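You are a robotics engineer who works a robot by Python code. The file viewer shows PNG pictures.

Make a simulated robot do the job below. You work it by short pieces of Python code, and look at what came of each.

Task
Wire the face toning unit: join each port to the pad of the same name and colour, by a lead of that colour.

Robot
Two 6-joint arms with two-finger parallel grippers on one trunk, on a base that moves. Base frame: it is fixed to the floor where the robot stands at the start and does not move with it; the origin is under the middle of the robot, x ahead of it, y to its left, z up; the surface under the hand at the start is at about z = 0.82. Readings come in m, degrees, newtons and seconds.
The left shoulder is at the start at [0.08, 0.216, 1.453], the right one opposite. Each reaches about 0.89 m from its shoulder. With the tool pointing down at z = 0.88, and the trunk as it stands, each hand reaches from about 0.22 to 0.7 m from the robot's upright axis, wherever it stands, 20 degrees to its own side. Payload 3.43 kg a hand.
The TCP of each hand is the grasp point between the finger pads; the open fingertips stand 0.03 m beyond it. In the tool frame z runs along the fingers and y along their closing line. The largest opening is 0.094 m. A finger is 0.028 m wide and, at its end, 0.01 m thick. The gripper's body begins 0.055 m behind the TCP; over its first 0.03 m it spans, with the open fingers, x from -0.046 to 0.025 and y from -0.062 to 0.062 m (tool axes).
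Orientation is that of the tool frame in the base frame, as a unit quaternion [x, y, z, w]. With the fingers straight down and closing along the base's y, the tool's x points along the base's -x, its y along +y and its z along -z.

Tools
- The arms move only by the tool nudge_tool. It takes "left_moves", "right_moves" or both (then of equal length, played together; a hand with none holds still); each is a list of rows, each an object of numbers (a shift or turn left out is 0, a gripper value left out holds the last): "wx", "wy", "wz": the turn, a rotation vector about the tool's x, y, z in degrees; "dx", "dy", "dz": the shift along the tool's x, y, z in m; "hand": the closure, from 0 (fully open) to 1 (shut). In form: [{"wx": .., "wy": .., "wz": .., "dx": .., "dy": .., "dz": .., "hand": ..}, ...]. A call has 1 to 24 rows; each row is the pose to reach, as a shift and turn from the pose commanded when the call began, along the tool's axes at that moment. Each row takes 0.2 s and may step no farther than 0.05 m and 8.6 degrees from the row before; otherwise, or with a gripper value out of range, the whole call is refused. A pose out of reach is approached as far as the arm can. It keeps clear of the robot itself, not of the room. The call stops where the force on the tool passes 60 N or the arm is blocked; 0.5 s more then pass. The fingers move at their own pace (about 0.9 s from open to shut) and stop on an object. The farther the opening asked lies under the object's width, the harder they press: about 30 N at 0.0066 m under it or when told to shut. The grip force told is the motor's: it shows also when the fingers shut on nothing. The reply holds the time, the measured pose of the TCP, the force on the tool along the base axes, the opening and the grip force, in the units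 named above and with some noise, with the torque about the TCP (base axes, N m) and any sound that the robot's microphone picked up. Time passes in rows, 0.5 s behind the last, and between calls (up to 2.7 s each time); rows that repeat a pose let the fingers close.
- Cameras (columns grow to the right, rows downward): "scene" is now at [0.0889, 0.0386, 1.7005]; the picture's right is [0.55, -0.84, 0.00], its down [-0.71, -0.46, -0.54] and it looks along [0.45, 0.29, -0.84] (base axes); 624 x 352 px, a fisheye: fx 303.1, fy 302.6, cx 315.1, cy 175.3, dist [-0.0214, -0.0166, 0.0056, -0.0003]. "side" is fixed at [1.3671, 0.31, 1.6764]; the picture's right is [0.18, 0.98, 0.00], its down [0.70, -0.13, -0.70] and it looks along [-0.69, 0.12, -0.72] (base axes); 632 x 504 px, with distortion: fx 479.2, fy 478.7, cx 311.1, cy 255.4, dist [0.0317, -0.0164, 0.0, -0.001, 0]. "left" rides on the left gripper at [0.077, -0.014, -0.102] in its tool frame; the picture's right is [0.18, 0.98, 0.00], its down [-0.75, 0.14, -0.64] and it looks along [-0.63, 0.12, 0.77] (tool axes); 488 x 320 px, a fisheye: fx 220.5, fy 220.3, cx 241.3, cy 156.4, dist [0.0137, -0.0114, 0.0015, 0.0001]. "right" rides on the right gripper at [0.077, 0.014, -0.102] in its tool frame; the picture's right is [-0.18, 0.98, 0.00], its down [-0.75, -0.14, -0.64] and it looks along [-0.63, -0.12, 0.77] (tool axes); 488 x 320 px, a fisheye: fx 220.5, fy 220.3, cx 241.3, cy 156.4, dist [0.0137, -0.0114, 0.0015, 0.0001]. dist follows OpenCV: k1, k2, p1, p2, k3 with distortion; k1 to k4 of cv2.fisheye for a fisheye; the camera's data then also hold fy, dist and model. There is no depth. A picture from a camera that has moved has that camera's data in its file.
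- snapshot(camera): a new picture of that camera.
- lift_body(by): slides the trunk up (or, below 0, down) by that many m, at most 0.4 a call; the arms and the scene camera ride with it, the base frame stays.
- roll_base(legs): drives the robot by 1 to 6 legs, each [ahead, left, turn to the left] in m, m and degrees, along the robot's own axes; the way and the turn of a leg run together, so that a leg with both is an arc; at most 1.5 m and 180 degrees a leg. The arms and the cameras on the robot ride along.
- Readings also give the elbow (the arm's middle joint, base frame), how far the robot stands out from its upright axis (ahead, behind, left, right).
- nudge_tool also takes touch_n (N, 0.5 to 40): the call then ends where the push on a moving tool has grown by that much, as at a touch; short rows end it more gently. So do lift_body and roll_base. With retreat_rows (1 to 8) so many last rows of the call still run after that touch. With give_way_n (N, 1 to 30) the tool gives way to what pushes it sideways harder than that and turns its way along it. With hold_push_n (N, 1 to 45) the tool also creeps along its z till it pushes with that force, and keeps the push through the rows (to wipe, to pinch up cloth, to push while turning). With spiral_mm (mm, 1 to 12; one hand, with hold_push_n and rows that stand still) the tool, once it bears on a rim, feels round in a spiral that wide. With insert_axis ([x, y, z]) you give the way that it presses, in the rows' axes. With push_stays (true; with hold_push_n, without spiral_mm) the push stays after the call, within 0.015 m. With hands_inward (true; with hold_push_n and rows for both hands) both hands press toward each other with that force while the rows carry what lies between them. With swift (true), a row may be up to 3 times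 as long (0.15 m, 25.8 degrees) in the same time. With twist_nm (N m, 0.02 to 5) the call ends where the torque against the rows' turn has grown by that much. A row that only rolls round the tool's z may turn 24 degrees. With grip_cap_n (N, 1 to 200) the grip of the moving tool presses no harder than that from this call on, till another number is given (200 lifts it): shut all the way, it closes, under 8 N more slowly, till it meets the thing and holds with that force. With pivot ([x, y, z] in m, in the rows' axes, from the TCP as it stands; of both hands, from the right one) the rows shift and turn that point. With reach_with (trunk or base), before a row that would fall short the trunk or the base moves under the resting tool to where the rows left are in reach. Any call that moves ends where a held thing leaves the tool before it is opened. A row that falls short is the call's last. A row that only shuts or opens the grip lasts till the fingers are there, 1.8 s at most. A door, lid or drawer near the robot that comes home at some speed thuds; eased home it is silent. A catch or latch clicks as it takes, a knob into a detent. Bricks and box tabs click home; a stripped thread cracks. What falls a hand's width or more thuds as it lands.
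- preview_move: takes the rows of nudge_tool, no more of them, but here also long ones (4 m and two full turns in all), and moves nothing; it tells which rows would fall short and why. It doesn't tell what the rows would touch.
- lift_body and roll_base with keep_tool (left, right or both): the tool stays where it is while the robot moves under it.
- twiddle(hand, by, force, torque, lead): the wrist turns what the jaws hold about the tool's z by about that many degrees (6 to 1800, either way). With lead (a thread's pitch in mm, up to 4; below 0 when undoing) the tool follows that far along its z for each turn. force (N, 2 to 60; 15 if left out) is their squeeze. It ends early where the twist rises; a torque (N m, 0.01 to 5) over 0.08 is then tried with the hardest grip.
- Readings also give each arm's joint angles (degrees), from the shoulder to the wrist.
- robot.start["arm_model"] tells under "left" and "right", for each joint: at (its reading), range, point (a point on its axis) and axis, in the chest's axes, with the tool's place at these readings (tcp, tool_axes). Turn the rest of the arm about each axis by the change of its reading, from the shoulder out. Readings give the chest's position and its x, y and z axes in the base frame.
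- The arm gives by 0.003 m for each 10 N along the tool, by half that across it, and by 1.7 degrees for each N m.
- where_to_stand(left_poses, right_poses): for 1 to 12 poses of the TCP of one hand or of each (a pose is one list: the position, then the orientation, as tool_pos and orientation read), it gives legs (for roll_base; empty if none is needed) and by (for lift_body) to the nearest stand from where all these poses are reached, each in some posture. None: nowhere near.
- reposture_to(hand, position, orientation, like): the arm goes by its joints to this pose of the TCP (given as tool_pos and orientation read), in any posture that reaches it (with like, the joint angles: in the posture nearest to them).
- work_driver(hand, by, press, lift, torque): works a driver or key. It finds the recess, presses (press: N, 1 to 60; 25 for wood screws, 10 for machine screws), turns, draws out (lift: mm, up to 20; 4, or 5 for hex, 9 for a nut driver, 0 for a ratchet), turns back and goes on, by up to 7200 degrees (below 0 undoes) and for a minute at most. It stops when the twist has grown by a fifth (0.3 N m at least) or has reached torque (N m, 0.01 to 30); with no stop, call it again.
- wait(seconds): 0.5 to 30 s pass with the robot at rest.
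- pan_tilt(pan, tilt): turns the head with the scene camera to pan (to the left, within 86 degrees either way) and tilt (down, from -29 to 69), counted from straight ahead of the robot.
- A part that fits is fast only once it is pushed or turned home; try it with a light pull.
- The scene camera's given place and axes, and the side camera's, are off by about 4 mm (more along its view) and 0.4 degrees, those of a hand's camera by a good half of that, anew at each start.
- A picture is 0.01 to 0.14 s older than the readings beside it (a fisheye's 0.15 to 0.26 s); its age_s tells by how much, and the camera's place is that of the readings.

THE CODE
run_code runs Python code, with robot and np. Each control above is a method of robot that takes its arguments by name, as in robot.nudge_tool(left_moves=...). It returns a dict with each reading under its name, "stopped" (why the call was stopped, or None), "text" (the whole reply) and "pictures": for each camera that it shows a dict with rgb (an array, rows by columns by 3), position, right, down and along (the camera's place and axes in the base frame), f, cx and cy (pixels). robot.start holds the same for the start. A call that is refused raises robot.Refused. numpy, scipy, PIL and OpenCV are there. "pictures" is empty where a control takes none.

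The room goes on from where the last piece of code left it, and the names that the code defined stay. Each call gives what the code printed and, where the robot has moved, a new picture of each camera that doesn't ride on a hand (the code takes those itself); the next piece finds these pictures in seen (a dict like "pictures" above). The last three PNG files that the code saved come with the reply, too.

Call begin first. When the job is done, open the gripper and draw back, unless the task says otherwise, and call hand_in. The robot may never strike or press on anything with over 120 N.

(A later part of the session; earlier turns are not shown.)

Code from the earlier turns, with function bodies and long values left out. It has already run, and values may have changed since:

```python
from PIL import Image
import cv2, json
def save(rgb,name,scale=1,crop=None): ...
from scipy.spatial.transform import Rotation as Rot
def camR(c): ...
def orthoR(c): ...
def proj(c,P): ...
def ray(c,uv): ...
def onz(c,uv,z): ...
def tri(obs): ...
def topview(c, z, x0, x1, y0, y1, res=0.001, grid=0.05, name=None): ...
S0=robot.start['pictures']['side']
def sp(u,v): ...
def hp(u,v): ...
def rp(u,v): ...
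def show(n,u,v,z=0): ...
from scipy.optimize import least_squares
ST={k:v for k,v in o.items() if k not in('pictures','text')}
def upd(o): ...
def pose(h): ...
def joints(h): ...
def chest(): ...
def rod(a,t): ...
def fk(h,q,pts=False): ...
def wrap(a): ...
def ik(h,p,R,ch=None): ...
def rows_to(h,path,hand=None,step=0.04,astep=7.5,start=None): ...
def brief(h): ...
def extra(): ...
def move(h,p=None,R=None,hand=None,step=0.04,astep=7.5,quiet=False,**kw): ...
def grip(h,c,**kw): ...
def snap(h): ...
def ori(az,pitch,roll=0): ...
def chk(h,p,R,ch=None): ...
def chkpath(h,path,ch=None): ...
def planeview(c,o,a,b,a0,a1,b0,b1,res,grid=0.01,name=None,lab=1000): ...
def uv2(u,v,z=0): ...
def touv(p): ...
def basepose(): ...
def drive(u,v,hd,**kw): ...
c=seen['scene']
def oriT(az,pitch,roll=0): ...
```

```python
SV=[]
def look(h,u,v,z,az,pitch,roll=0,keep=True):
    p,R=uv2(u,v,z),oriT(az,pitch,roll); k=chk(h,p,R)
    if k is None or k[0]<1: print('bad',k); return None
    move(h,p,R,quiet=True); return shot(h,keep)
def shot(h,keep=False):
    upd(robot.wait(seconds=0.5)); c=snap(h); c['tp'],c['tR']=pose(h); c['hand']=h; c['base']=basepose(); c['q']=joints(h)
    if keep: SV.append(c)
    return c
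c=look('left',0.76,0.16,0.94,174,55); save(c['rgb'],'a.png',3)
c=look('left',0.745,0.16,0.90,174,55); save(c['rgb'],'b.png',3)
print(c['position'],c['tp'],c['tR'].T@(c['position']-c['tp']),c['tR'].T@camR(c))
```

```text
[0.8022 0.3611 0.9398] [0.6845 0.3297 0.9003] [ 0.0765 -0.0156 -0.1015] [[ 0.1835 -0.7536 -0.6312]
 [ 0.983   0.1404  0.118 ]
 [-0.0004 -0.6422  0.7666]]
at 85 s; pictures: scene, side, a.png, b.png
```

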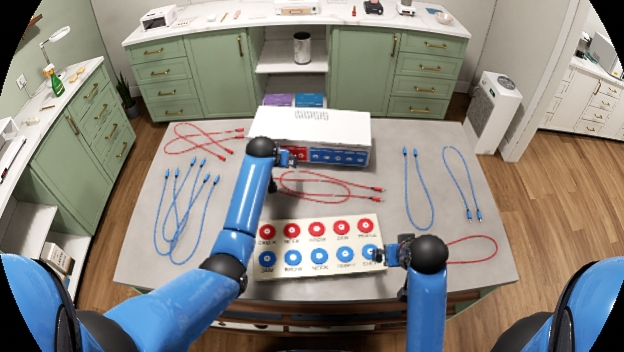

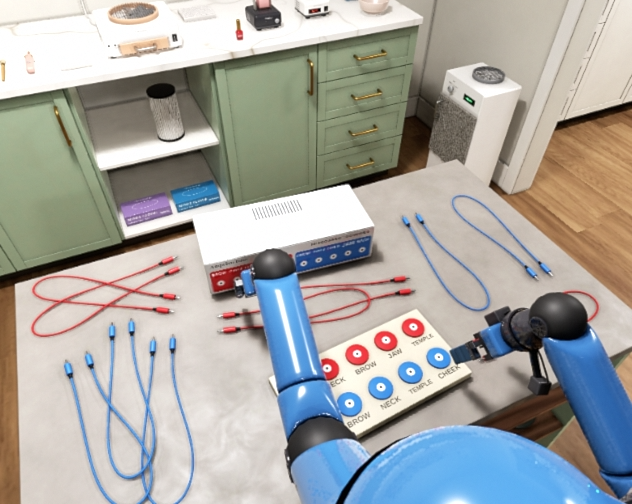

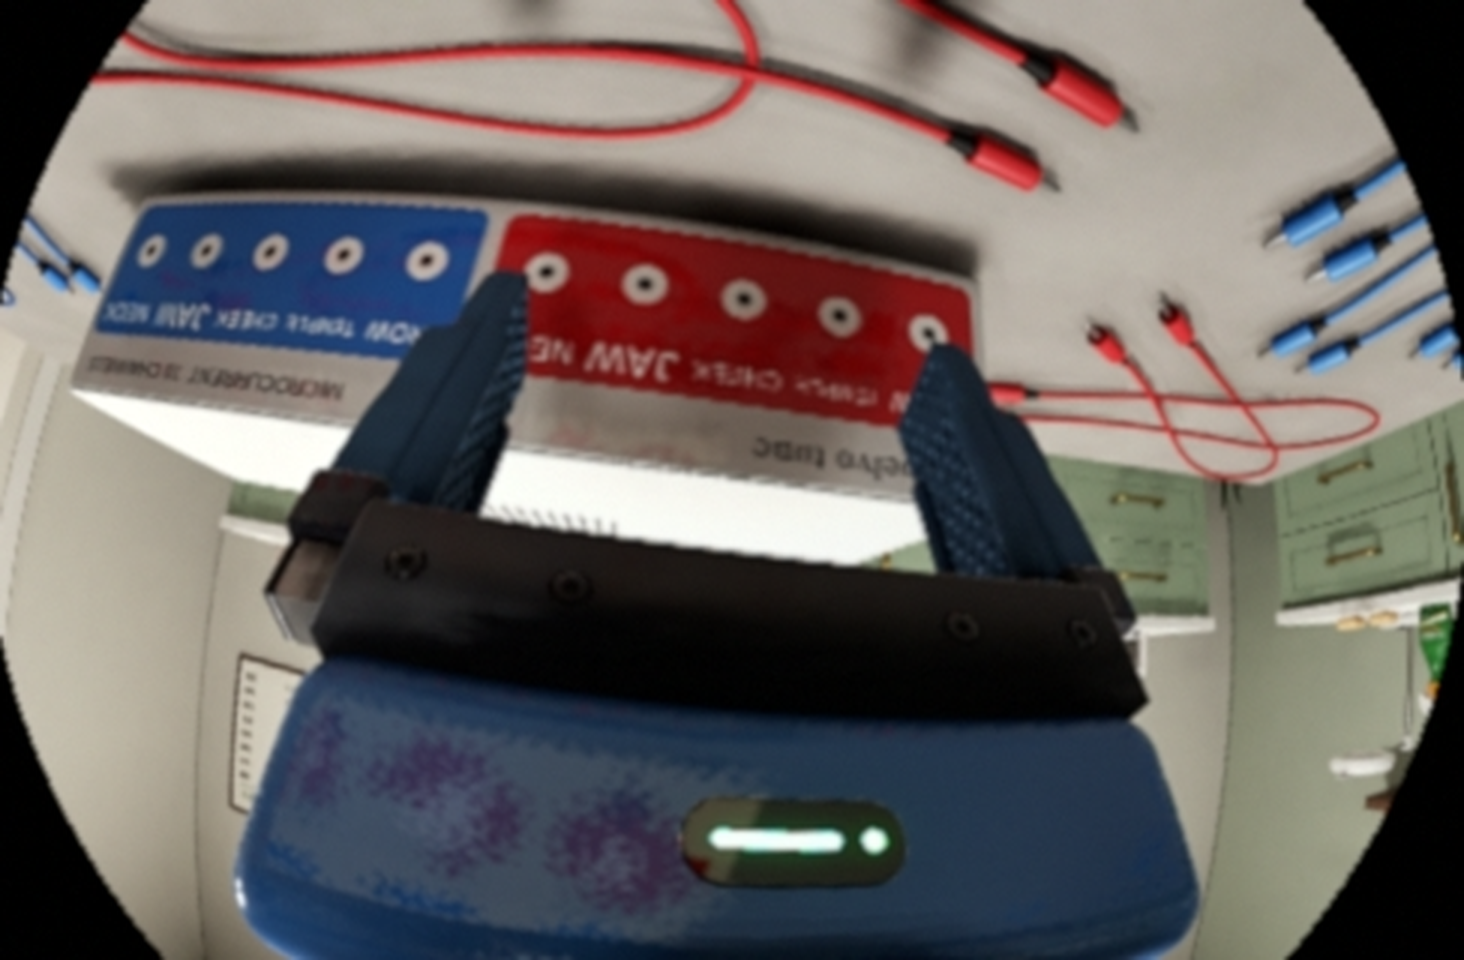

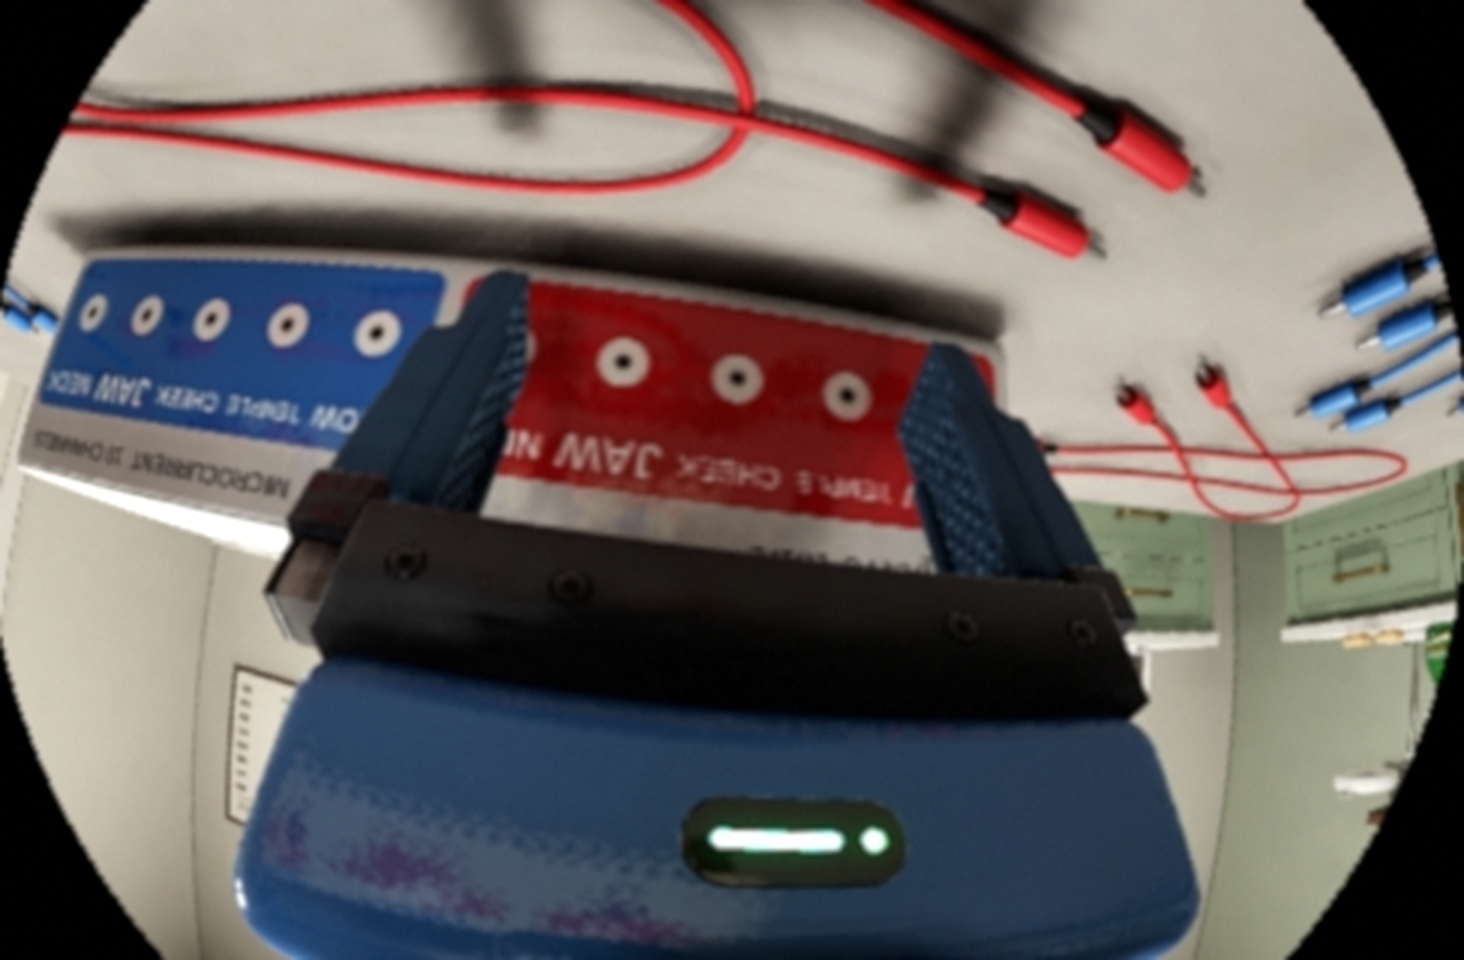

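```python
for a in [(0.78,0.30,0.90,174,62),(0.78,0.22,0.92,140,60),(0.78,0.20,0.92,205,60),(0.84,0.2,0.97,180,80),
          (0.98,0.20,0.93,180,85),(0.98,0.24,0.95,130,85),(1.0,0.22,0.95,90,85),(1.0,0.2,0.96,230,85)]:
    c=look('left',*a)
    if c: print(a,c['tR'].T@(c['position']-c['tp']),np.degrees(Rot.from_matrix(SV[0]['tR'].T@orthoR(SV[0])@(c['tR'].T@orthoR(c)).T).as_rotvec()))
def sheet(cs,name,n=3,s=1.3):
    ims=[c['rgb'] if isinstance(c,dict) else c for c in cs]
    while len(ims)%n: ims.append(np.zeros_like(ims[0]))
    save(np.vstack([np.hstack(ims[i:i+n]) for i in range(0,len(ims),n)]),name,s)
sheet(SV[2:],'a.png')
```

```text
(0.78, 0.3, 0.9, 174, 62) [ 0.0763 -0.0151 -0.1013] [-0.04   -0.1742  0.1408]
(0.78, 0.22, 0.92, 140, 60) [ 0.0729 -0.0128 -0.1015] [ 0.0314 -0.2019  0.1556]
(0.78, 0.2, 0.92, 205, 60) [ 0.0757 -0.0157 -0.1021] [ 0.0985 -0.1113  0.1262]
(0.84, 0.2, 0.97, 180, 80) [ 0.0735 -0.0144 -0.1021] [-0.0841 -0.1136  0.0427]
bad (np.float64(-3.1), array([ -19.,   15.,    0.,  108.,   -2., -118.,   18.]))
bad (np.float64(-5.6), array([ -22.,   18.,    0.,  107.,    3., -121.,  -26.]))
bad (np.float64(-9.5), array([ -20.,   16.,    0.,  110.,    6., -124.,  -67.]))
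bad (np.float64(-11.7), array([ -22.,   16.,    0.,  112.,   -6., -127.,   68.]))
at 93 s; pictures: scene, side, a.png
```

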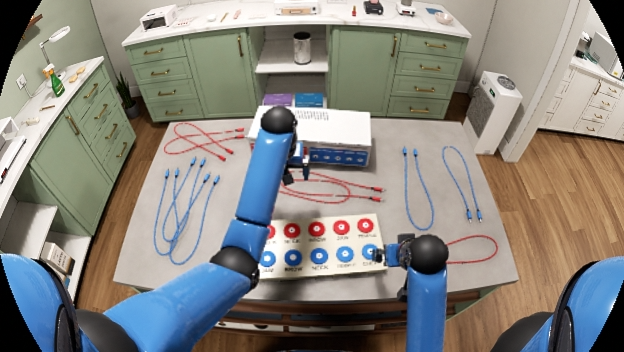

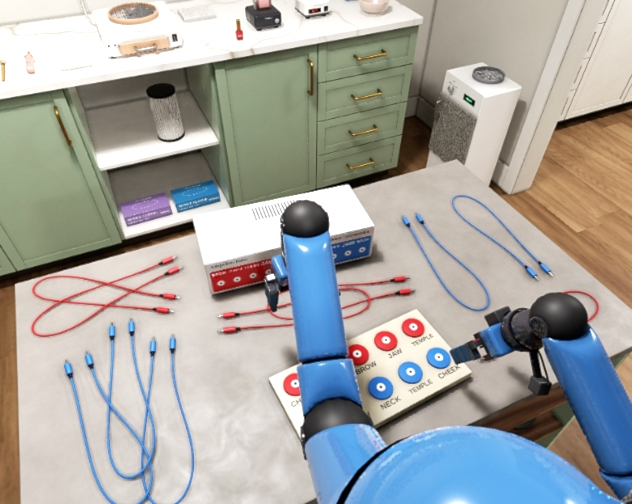

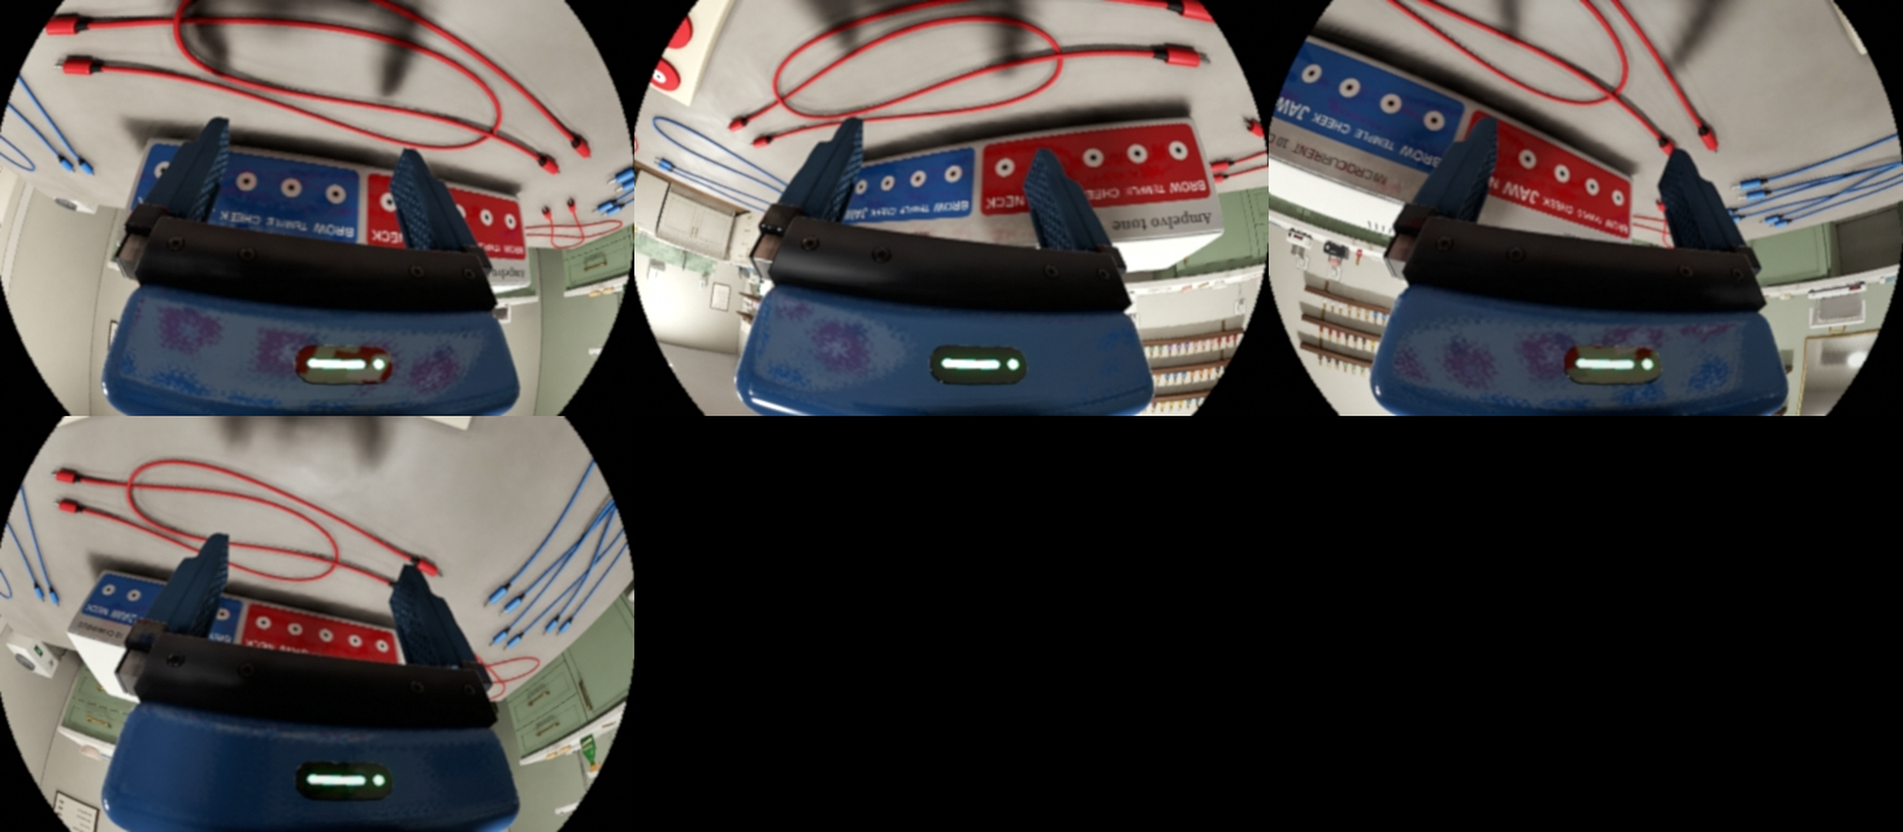

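```python
move('left',uv2(0.95,0.15,1.0),oriT(180,65),quiet=True)
upd(robot.lift_body(by=0.11)); print(ST['chest position'])
n0=len(SV)
for a in [(0.98,0.20,0.93,180,85),(0.98,0.26,0.95,130,85),(1.0,0.22,0.95,90,85),(1.0,0.26,0.93,60,85),(1.0,0.2,0.96,230,85),(1.0,0.16,0.94,270,85)]:
    c=look('left',*a)
    if c: print(a,c['tR'].T@(c['position']-c['tp']),np.degrees(Rot.from_matrix(SV[0]['tR'].T@orthoR(SV[0])@(c['tR'].T@orthoR(c)).T).as_rotvec()))
sheet(SV[n0:],'a.png')
for i in range(4):
    c=shot('left'); print(c['position'],c['tp'],c['along'],c['tR'][:,2],c['q'])
```

```text
[1.3636, 0.6177, 1.442]
(0.98, 0.2, 0.93, 180, 85) [ 0.0769 -0.0159 -0.1019] [ 0.1243 -0.0546  0.1376]
(0.98, 0.26, 0.95, 130, 85) [ 0.0753 -0.0148 -0.102 ] [ 0.0011 -0.1067  0.0318]
(1.0, 0.22, 0.95, 90, 85) [ 0.0757 -0.0142 -0.101 ] [0.0685 0.0473 0.168 ]
(1.0, 0.26, 0.93, 60, 85) [ 0.0769 -0.0143 -0.1016] [ 0.0286 -0.1443  0.1186]
(1.0, 0.2, 0.96, 230, 85) [ 0.0761 -0.0162 -0.101 ] [ 0.0015 -0.2094  0.1032]
(1.0, 0.16, 0.94, 270, 85) [ 0.0763 -0.0151 -0.1002] [ 0.0922 -0.0396  0.1509]
[0.8995 0.4705 1.0332] [0.9341 0.3919 0.9399] [ 0.2793 -0.6471 -0.7094] [ 0.0224 -0.0813 -0.9964] [ -16.4    8.9    0.    97.3   -4.9 -107.7  104.7]
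[0.8995 0.4705 1.0332] [0.9341 0.3919 0.9398] [ 0.2793 -0.6471 -0.7094] [ 0.0224 -0.0813 -0.9964] [ -16.4    8.9    0.    97.3   -4.9 -107.7  104.7]
[0.8995 0.4705 1.0332] [0.9341 0.3919 0.9398] [ 0.2794 -0.6471 -0.7094] [ 0.0224 -0.0813 -0.9964] [ -16.4    8.9    0.    97.3   -4.9 -107.7  104.7]
[0.8995 0.4705 1.0332] [0.9341 0.3919 0.9398] [ 0.2793 -0.6471 -0.7094] [ 0.0224 -0.0813 -0.9964] [ -16.4    8.9    0.    97.3   -4.9 -107.7  104.7]
at 114 s; pictures: scene, side, a.png
```

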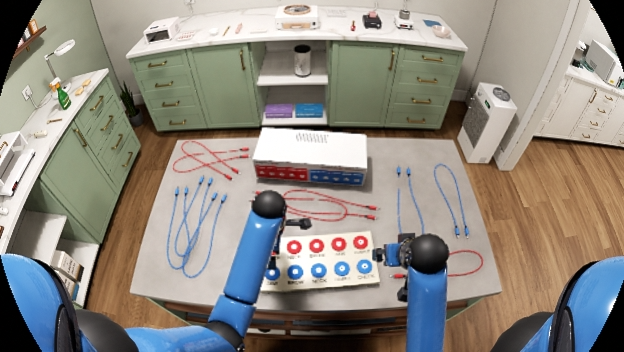

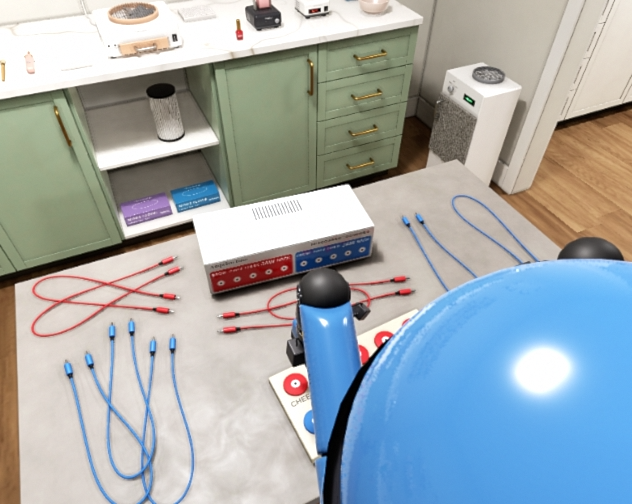

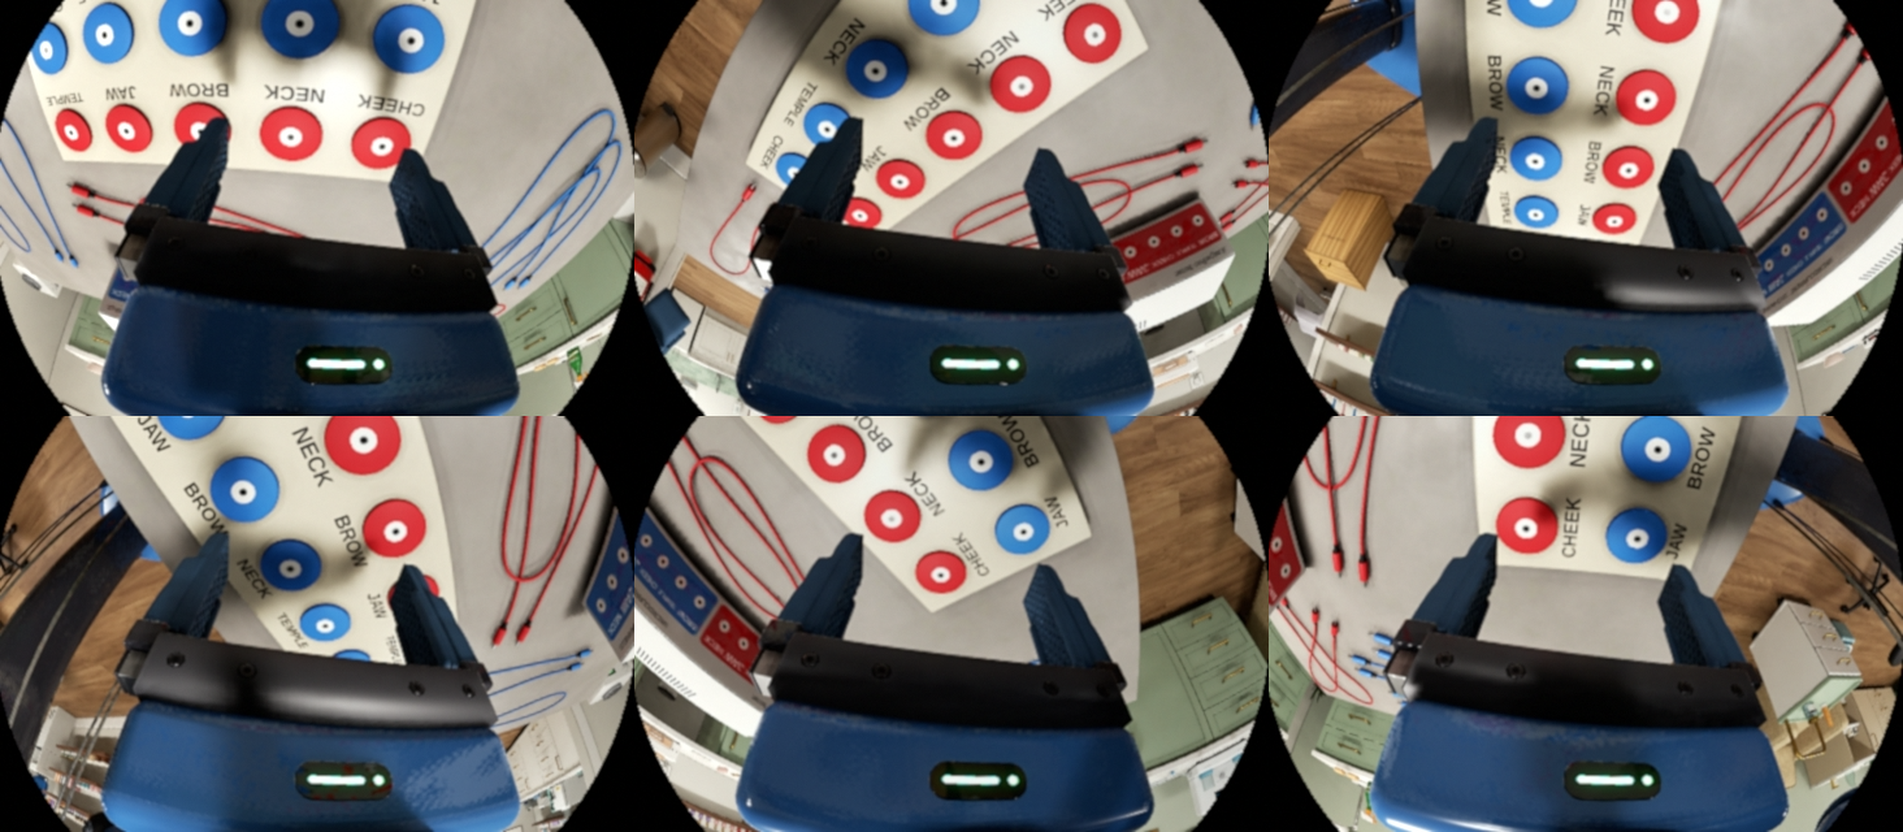

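```python
move('left',uv2(1.05,-0.02,1.05),oriT(190,65),quiet=True)
n0=len(SV)
for a in [(0.98,0.38,0.93,180,85),(0.98,0.32,0.95,230,85),(1.0,0.34,0.95,270,85),(1.0,0.30,0.93,300,85),(0.99,0.36,0.96,200,85),(1.0,0.38,0.96,130,85),(1.0,0.42,0.94,90,85),(0.92,0.40,0.97,160,75)]:
    c=look('right',*a)
move('right',uv2(0.95,0.4,1.06),oriT(174,60),quiet=True)
upd(robot.lift_body(by=-0.11))
for a in [(0.80,0.36,0.94,174,55),(0.77,0.36,0.90,174,55),(0.77,0.22,0.90,174,58),(0.79,0.30,0.92,140,58),(0.79,0.30,0.92,205,58),(0.85,0.3,0.97,180,75)]:
    c=look('right',*a)
for c in SV[n0:]: print(c['tR'].T@(c['position']-c['tp']))
sheet(SV[n0:],'a.png',4,1.0)
```

```text
[ 0.0774  0.0127 -0.1027]
[ 0.0766  0.0142 -0.1035]
[ 0.0765  0.0164 -0.1031]
[ 0.0775  0.0156 -0.1031]
[ 0.0779  0.0138 -0.1027]
[ 0.0781  0.0137 -0.1035]
[ 0.0746  0.0122 -0.1022]
[ 0.0766  0.0122 -0.1035]
[ 0.0775  0.0151 -0.1035]
[ 0.0754  0.0155 -0.1039]
[ 0.0774  0.0139 -0.1027]
[ 0.0769  0.0129 -0.1023]
[ 0.0769  0.0131 -0.1025]
[ 0.0778  0.0142 -0.1035]
at 151 s; pictures: scene, side, a.png
```

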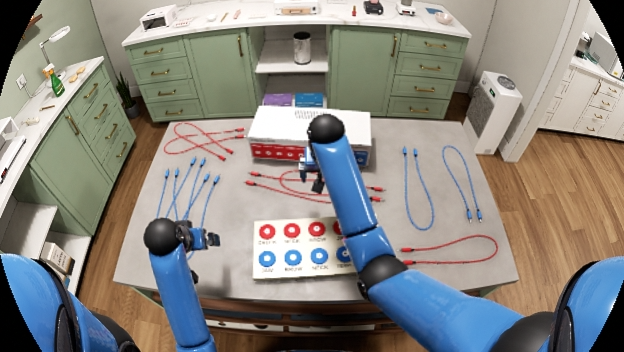

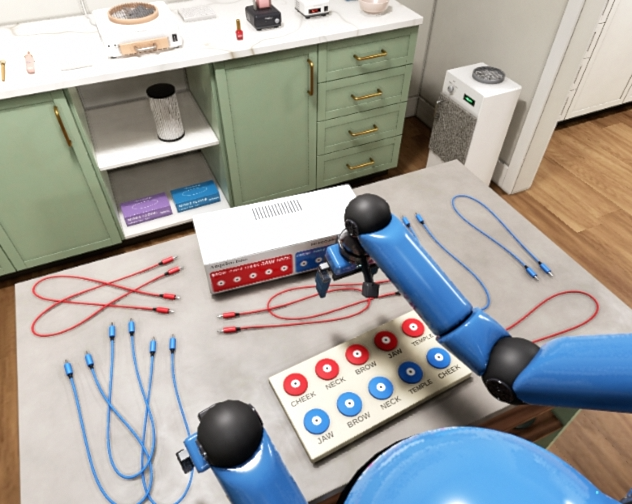

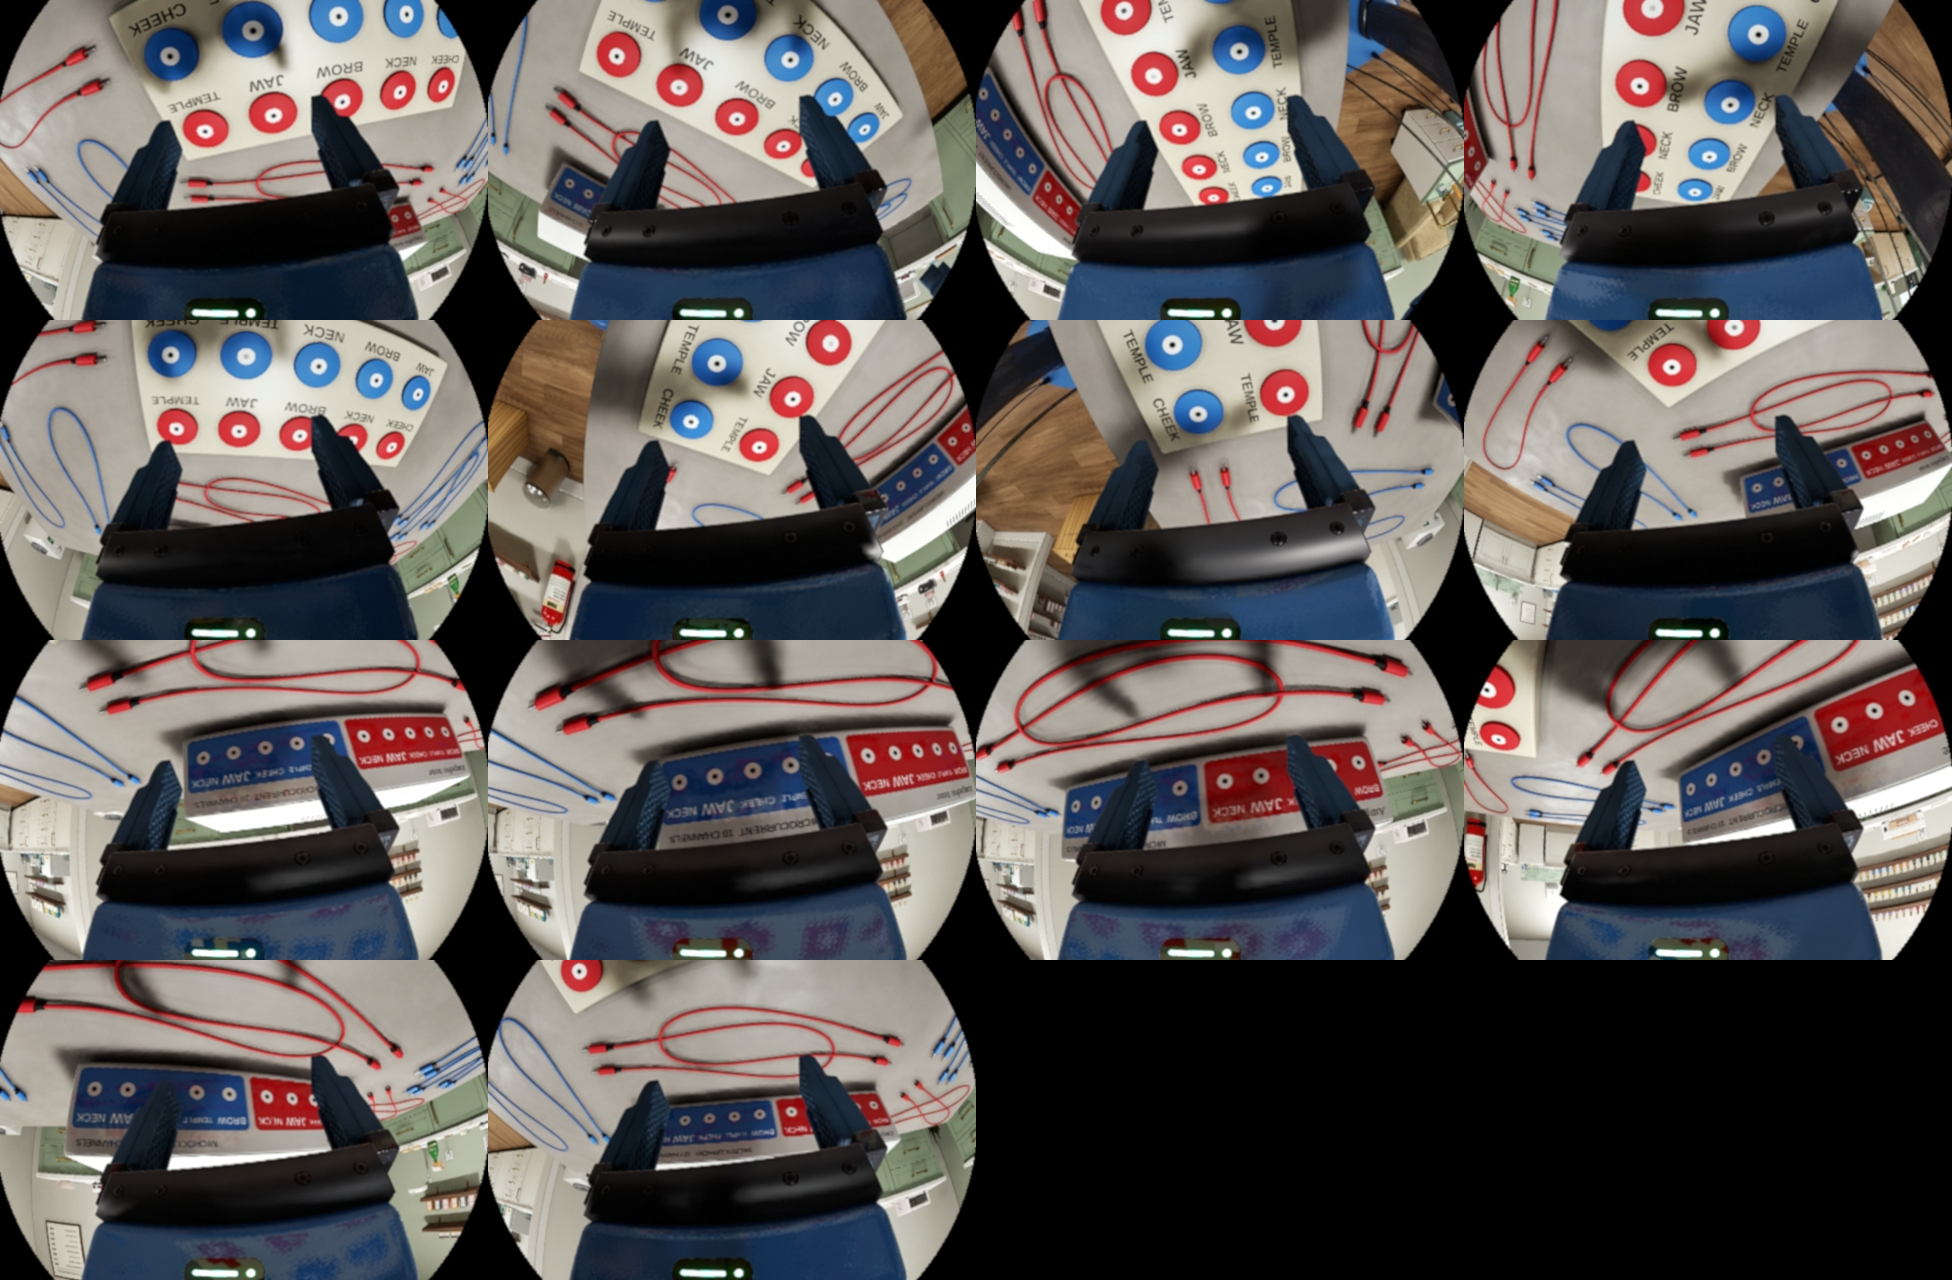

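```python
def h3(u,v): return (u/3-0.333,v/3-0.333)
def ps(u,v): return ((u%(488*1.3))/1.3,(v%(320*1.3))/1.3)
pA,_=tri([(SV[0],h3(928,332)),(SV[3],ps(1178,151)),(S0,sp(618,344))]); print(pA,_)
pB,_=tri([(SV[0],h3(427,260)),(SV[2],ps(335,193)),(S0,sp(851,289))]); print(pB,_)
pC,_=tri([(SV[14+6],(204,757-640)),(SV[14+10],(95,1088-960)),(S0,sp(1013,251))]); print(pC,_)
padpx=[(827,625),(914,583),(999,543),(1080,505),(1156,467),(885,729),(978,681),(1066,635),(1149,593),(1228,552)]
pD,_=tri([(SV[6],ps(381,145)),(SV[7],ps(1094,34)),(SV[10],ps(940,573)),(S0,sp(*padpx[0]))]); print(pD,_)
portpx=[(618,344),(664,333),(708,323),(753,313),(796,302),(851,289),(892,279),(933,270),(974,260),(1013,251)]
zp=(pA[2]+pB[2]+pC[2])/3
X0=[onz(S0,sp(*q),zp) for q in portpx]; X0=np.array(X0); X0+= (pA+pB+pC-X0[0]-X0[5]-X0[9])/3
Y0=np.array([onz(S0,sp(*q),pD[2]) for q in padpx]); Y0+=pD-Y0[0]
PTS=np.vstack([X0,Y0]); print(PTS)
```

```text
[0.6203 0.2351 0.8518] [array([ 0.7, -0.1]), array([ 1.2, -2.7]), array([ 0.7, -1.5])]
[0.5969 0.4316 0.8541] [array([ 0.7, -1.3]), array([1.6, 0.1]), array([ 0.8, -0.9])]
[0.5896 0.5751 0.8656] [array([ 0.3, -0.5]), array([ 3.1, -0.2]), array([ 1.5, -0.5])]
[0.8945 0.3632 0.8343] [array([ 0.8, -0.5]), array([0.9, 0.4]), array([-0.2, -0.6]), array([ 0.2, -0.2])]
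[[0.627  0.2355 0.8572]
 [0.6217 0.2728 0.8572]
 [0.617  0.309  0.8572]
 [0.6125 0.3465 0.8572]
 [0.6065 0.3831 0.8572]
 [0.5998 0.4306 0.8572]
 [0.5945 0.4666 0.8572]
 [0.5902 0.503  0.8572]
 [0.5846 0.5401 0.8572]
 [0.5799 0.5757 0.8572]
 [0.8945 0.3632 0.8343]
 [0.8728 0.4292 0.8343]
 [0.8512 0.4968 0.8343]
 [0.8297 0.5643 0.8343]
 [0.8064 0.6313 0.8343]
 [0.9756 0.3891 0.8343]
 [0.9536 0.4568 0.8343]
 [0.931  0.5245 0.8343]
 [0.9097 0.5913 0.8343]
 [0.8874 0.6583 0.8343]]
at 151 s; pictures: none, as the robot has not moved
```

```python
Z=np.array([0,0,1.])
e=PTS[9]-PTS[0]; e[2]=0; e/=np.linalg.norm(e); PE=e; PN=np.cross(e,Z)  # PN: out of the panel
print(PN)
def axes_of(i): return (PE,-Z) if i<10 else (np.array([0,1.,0]),np.array([1.,0,0]))
RES=0.0004
def templ(ro,ri=0.0022):
    n=int(round((ro+0.003)/RES)); g=np.arange(-n,n+1)*RES; r=np.hypot(*np.meshgrid(g,g))
    return cv2.GaussianBlur(((r<ro)&(r>ri)).astype(np.float32),(0,0),1.8)
TP=templ(0.0085)
def detect(c,P,i,W=0.024,T=None):
    T=TP if T is None else T
    a,b=axes_of(i); n=PN if i<10 else Z
    d=c['position']-P; dist=np.linalg.norm(d)
    if d@n/dist<0.3 or dist>0.36: return None
    uv=proj(c,P)
    if not(10<uv[0]<478 and 8<uv[1]<210): return None
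    im=planeview(c,P,a,b,-W,W+1e-6,-W,W+1e-6,RES,0).astype(np.float32).min(2)
    m=cv2.matchTemplate(im,T,cv2.TM_CCOEFF_NORMED); y,x=np.unravel_index(m.argmax(),m.shape)
    if x in(0,m.shape[1]-1) or y in(0,m.shape[0]-1): return None
    dx=0.5*(m[y,x-1]-m[y,x+1])/(m[y,x-1]-2*m[y,x]+m[y,x+1]); dy=0.5*(m[y-1,x]-m[y+1,x])/(m[y-1,x]-2*m[y,x]+m[y+1,x])
    h=(T.shape[0]-1)/2; Q=P+a*((x+dx+h)*RES-W)+b*((y+dy+h)*RES-W)
    return proj(c,Q),float(m[y,x]),Q-P
OBS=[]
for k,c in enumerate(SV):
    for i in range(20):
        d=detect(c,PTS[i],i)
        if d and d[1]>0.85: OBS.append((k,i,d[0],d[1]))
print(len(OBS),np.bincount([o[1] for o in OBS]),np.bincount([o[0] for o in OBS]))
NOM={h:(np.mean([c['tR'].T@(c['position']-c['tp']) for c in SV if c['hand']==h],0),Rot.from_matrix([c['tR'].T@orthoR(c) for c in SV if c['hand']==h]).mean().as_matrix()) for h in('left','right')}
def setcam(c,p,R):
    d=dict(c); d['position']=p; d['right'],d['down'],d['along']=R.T; return d
def corr(c,x,mode):
    if mode=='cam': p,R=c['position'],orthoR(c)
    else: p,R=c['tp']+c['tR']@NOM[c['hand']][0],c['tR']@NOM[c['hand']][1]
    return setcam(c,p+R@x[:3],R@Rot.from_rotvec(x[3:6]).as_matrix())
def ba(mode):
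    def f(x):
        P=x[12:].reshape(20,3); cs=[corr(c,x[:6] if c['hand']=='left' else x[6:12],mode) for c in SV]; r=[]
        for k in range(len(SV)):
            ob=[o for o in OBS if o[0]==k]
            if ob: r.append((proj(cs[k],P[[o[1] for o in ob]])-np.array([o[2] for o in ob])).ravel())
        return np.concatenate(r)
    s=least_squares(f,np.r_[np.zeros(12),PTS.ravel()],loss='soft_l1',f_scale=0.5,x_scale=0.001)
    print(mode,'rms',np.sqrt(np.mean(s.fun**2)),'med',np.median(abs(s.fun))); print(s.x[:12].reshape(2,6)*1000); return s
s1=ba('cam'); s2=ba('tool'); print(np.c_[s1.x[12:].reshape(20,3),s2.x[12:].reshape(20,3)])
save(np.hstack([planeview(SV[1],PTS[2],PE,-Z,-.024,.024,-.024,.024,0.0001,0.005),planeview(SV[6],PTS[15],*axes_of(15),-.024,.024,-.024,.024,0.0001,0.005)]),'a.png')
```

```text
[ 0.9906  0.1371 -0.    ]
161 [ 7  8  8  9 10  9 10  9 11  7  4  6 10  8 10  3  7  9 11  5] [10  8  6  8  8  7  9  7  6  5  5  4  6  5  5  4  7  5  3  1  8  9  6  7  6  6]
cam rms 0.5444361225248457 med 0.30076739542440833
[[ 0.0378  1.1086 -1.908   1.8074 -0.6713  5.596 ]
 [ 2.1837 -6.7799  5.0281 -7.3138 -9.4974 -2.1506]]
tool rms 0.4723018320319032 med 0.3372793207597766
[[-0.5857  2.5027 -5.1885 -4.0777  4.971   3.7135]
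 [ 0.9267 -2.443   3.5556 -0.45   -1.0685 -1.597 ]]
[[0.6243 0.2378 0.8562 0.6264 0.2367 0.8592]
 [0.6195 0.2746 0.8565 0.6209 0.2732 0.8589]
 [0.6151 0.3115 0.8568 0.6156 0.3102 0.8591]
 [0.6101 0.348  0.8565 0.6105 0.347  0.8593]
 [0.6048 0.3848 0.8564 0.6055 0.3842 0.8594]
 [0.5972 0.4323 0.8557 0.599  0.4317 0.8595]
 [0.5936 0.4689 0.8567 0.5934 0.4687 0.8594]
 [0.5886 0.5054 0.857  0.5877 0.5056 0.8592]
 [0.5835 0.5421 0.8571 0.5828 0.5423 0.8593]
 [0.5801 0.578  0.8575 0.5772 0.5792 0.859 ]
 [0.8971 0.3661 0.8431 0.8981 0.3659 0.8487]
 [0.8752 0.4326 0.8428 0.8764 0.4321 0.8488]
 [0.8543 0.499  0.8437 0.8544 0.4983 0.8482]
 [0.8335 0.5654 0.8447 0.8324 0.5644 0.8481]
 [0.8119 0.6318 0.8448 0.8104 0.6303 0.848 ]
 [0.977  0.392  0.8436 0.9771 0.3926 0.8506]
 [0.9554 0.4586 0.8436 0.9554 0.4581 0.8491]
 [0.9341 0.525  0.8443 0.9337 0.5242 0.8486]
 [0.9127 0.5912 0.8446 0.9119 0.5902 0.8489]
 [0.8914 0.6572 0.8451 0.8901 0.6557 0.8489]]
at 151 s; pictures: a.png
```

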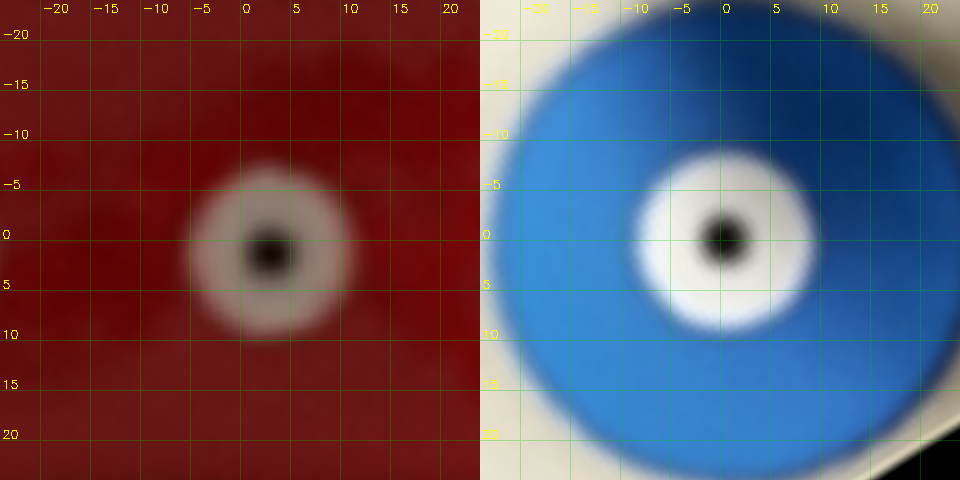

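```python
def struct(s):
    # ports: origin(3), yaw, pitch, gap ; pads: origin(3), yaw, pitch, rowgap
    e=np.array([np.cos(s[3]),np.sin(s[3]),0]); P=[s[:3]+e*(s[4]*i+(s[5] if i>4 else 0)) for i in range(10)]
    e=np.array([np.cos(s[9]),np.sin(s[9]),0]); n=np.cross(e,Z)
    P+=[s[6:9]+e*s[10]*(i%5)+n*s[11]*(i//5) for i in range(10)]
    return np.array(P)
PTS=s2.x[12:].reshape(20,3)
OBS=[]
for k,c in enumerate(SV):
    cc=corr(c,s2.x[:6] if c['hand']=='left' else s2.x[6:12],'tool')
    for i in range(20):
        d=detect(cc,PTS[i],i,0.018)
        if d and d[1]>0.88: OBS.append((k,i,d[0],d[1]))
print(len(OBS))
s0=np.r_[PTS[0],np.arctan2(*(PTS[9]-PTS[0])[[1,0]]),0.037,0.011,PTS[10],np.arctan2(*(PTS[14]-PTS[10])[[1,0]]),0.07,0.084]
OB=[(np.array([o[1] for o in OBS if o[0]==k],int),np.array([o[2] for o in OBS if o[0]==k])) for k in range(len(SV))]
def ba2(mode):
    def f(x):
        P=struct(x[:12]); r=[]
        for k,c in enumerate(SV):
            d=x[24+6*k:30+6*k]; cc=corr(corr(c,x[12:18] if c['hand']=='left' else x[18:24],mode),d,'cam')
            if len(OB[k][0]): r.append((proj(cc,P[OB[k][0]])-OB[k][1]).ravel()/0.12)
        n=sum(map(len,r)); D=x[24:].reshape(-1,6)
        r+= [(D[:,:3]/0.0008).ravel(),(D[:,3:]/0.002).ravel(),x[12:24]/np.tile([.003]*3+[.005]*3,2)]
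        f.n=n; return np.concatenate(r)
    s=least_squares(f,np.r_[s0,np.zeros(12+6*len(SV))],loss='soft_l1',f_scale=2,x_scale=0.001,max_nfev=15)
    D=s.x[24:].reshape(-1,6)
    print(mode,'cost',s.cost,'px rms',0.12*np.sqrt(np.mean(s.fun[:f.n]**2))); print(s.x[:12]); print(s.x[12:24].reshape(2,6)*1000); print('pose dev rms',np.sqrt((D**2).mean(0))*1000); return s
t1=ba2('cam'); t2=ba2('tool')
```

```text
175
cam cost 195.18596719166078 px rms 0.12816050845683005
[0.6268 0.2372 0.8592 1.7132 0.0372 0.0109 0.8981 0.366  0.8475 1.8889 0.0699 0.0838]
[[ 0.2027  2.5063 -4.2818 -1.3384  1.3458  2.0217]
 [ 0.302  -2.6378  2.9707 -1.1164  0.2585 -1.1277]]
pose dev rms [0.7476 0.621  0.6268 0.2146 0.2146 0.3516]
tool cost 311.30281371438053 px rms 0.1835591972689307
[0.6269 0.2368 0.8591 1.7132 0.0372 0.0109 0.8979 0.3658 0.8482 1.8891 0.0697 0.0836]
[[ 0.2614  2.4558 -4.6068 -1.7016  1.6819  2.2645]
 [ 0.5983 -2.4926  3.1224 -1.123   0.3409 -1.3766]]
pose dev rms [0.5355 0.5541 0.7437 0.2084 0.277  0.4696]
at 151 s; pictures: none, as the robot has not moved
```

```python
SS=t1.x[:12].copy(); PTS=struct(SS); MNT={'left':t1.x[12:18],'right':t1.x[18:24]}
PE=np.array([np.cos(SS[3]),np.sin(SS[3]),0]); PN=np.cross(PE,Z)
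CT={h:(NOM[h][0]+NOM[h][1]@MNT[h][:3],NOM[h][1]@Rot.from_rotvec(MNT[h][3:]).as_matrix()) for h in NOM}
print(CT)
def cw(c): return corr(c,MNT[c['hand']],'cam')      # calibrated camera in the world
def ct(c): return setcam(c,*CT[c['hand']])          # calibrated camera in the tool frame
def overlay(c,polys,scale=3,crop=None,flip=False):
    crop=crop or (0,0,c['rgb'].shape[1],c['rgb'].shape[0])
    im=np.array(Image.fromarray(c['rgb']).crop(crop).resize(((crop[2]-crop[0])*scale,(crop[3]-crop[1])*scale),Image.BICUBIC))
    for P,col in polys:
        uv=(proj(c,np.array(P).reshape(-1,3))+0.5-np.array(crop[:2]))*scale-0.5
        if len(uv)==1: cv2.drawMarker(im,tuple(np.round(uv[0]).astype(int).tolist()),col,cv2.MARKER_CROSS,9,1)
        else: cv2.polylines(im,[np.round(uv*8).astype(np.int32)],False,col,1,cv2.LINE_AA,3)
    return im[::-1,::-1] if flip else im
def fingers(op): return [([[0.014,s*op/2,-0.02],[0.014,s*op/2,0.03],[-0.014,s*op/2,0.03],[-0.014,s*op/2,-0.02]],(255,255,0)) for s in(1,-1)]
a=overlay(ct(SV[6]),fingers(0.094),6,(130,80,380,190)); b=overlay(ct(SV[12]),fingers(0.094),6,(130,80,380,190))
save(np.vstack([a,b]),'a.png')
CV=[corr(cw(c),t1.x[24+6*k:30+6*k],'cam') for k,c in enumerate(SV)]
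ims=[topview(CV[k],0.827,0.68,0.76,0.2,0.29,0.0002,0.01) for k in (0,1,3,4,5,22)]
save(np.vstack([np.hstack([i[:400,:450] for i in ims[:3]]),np.hstack([i[:400,:450] for i in ims[3:]])]),'b.png')
```

```text
{'left': (array([ 0.0765, -0.0148, -0.1064]), array([[ 0.1834, -0.753 , -0.632 ],
       [ 0.983 ,  0.1387,  0.12  ],
       [-0.0027, -0.6433,  0.7656]])), 'right': (array([ 0.077 ,  0.0143, -0.0991]), array([[-0.1828, -0.7532, -0.6319],
       [ 0.9832, -0.14  , -0.1175],
       [ 0.0001, -0.6427,  0.7661]]))}
at 151 s; pictures: a.png, b.png
```

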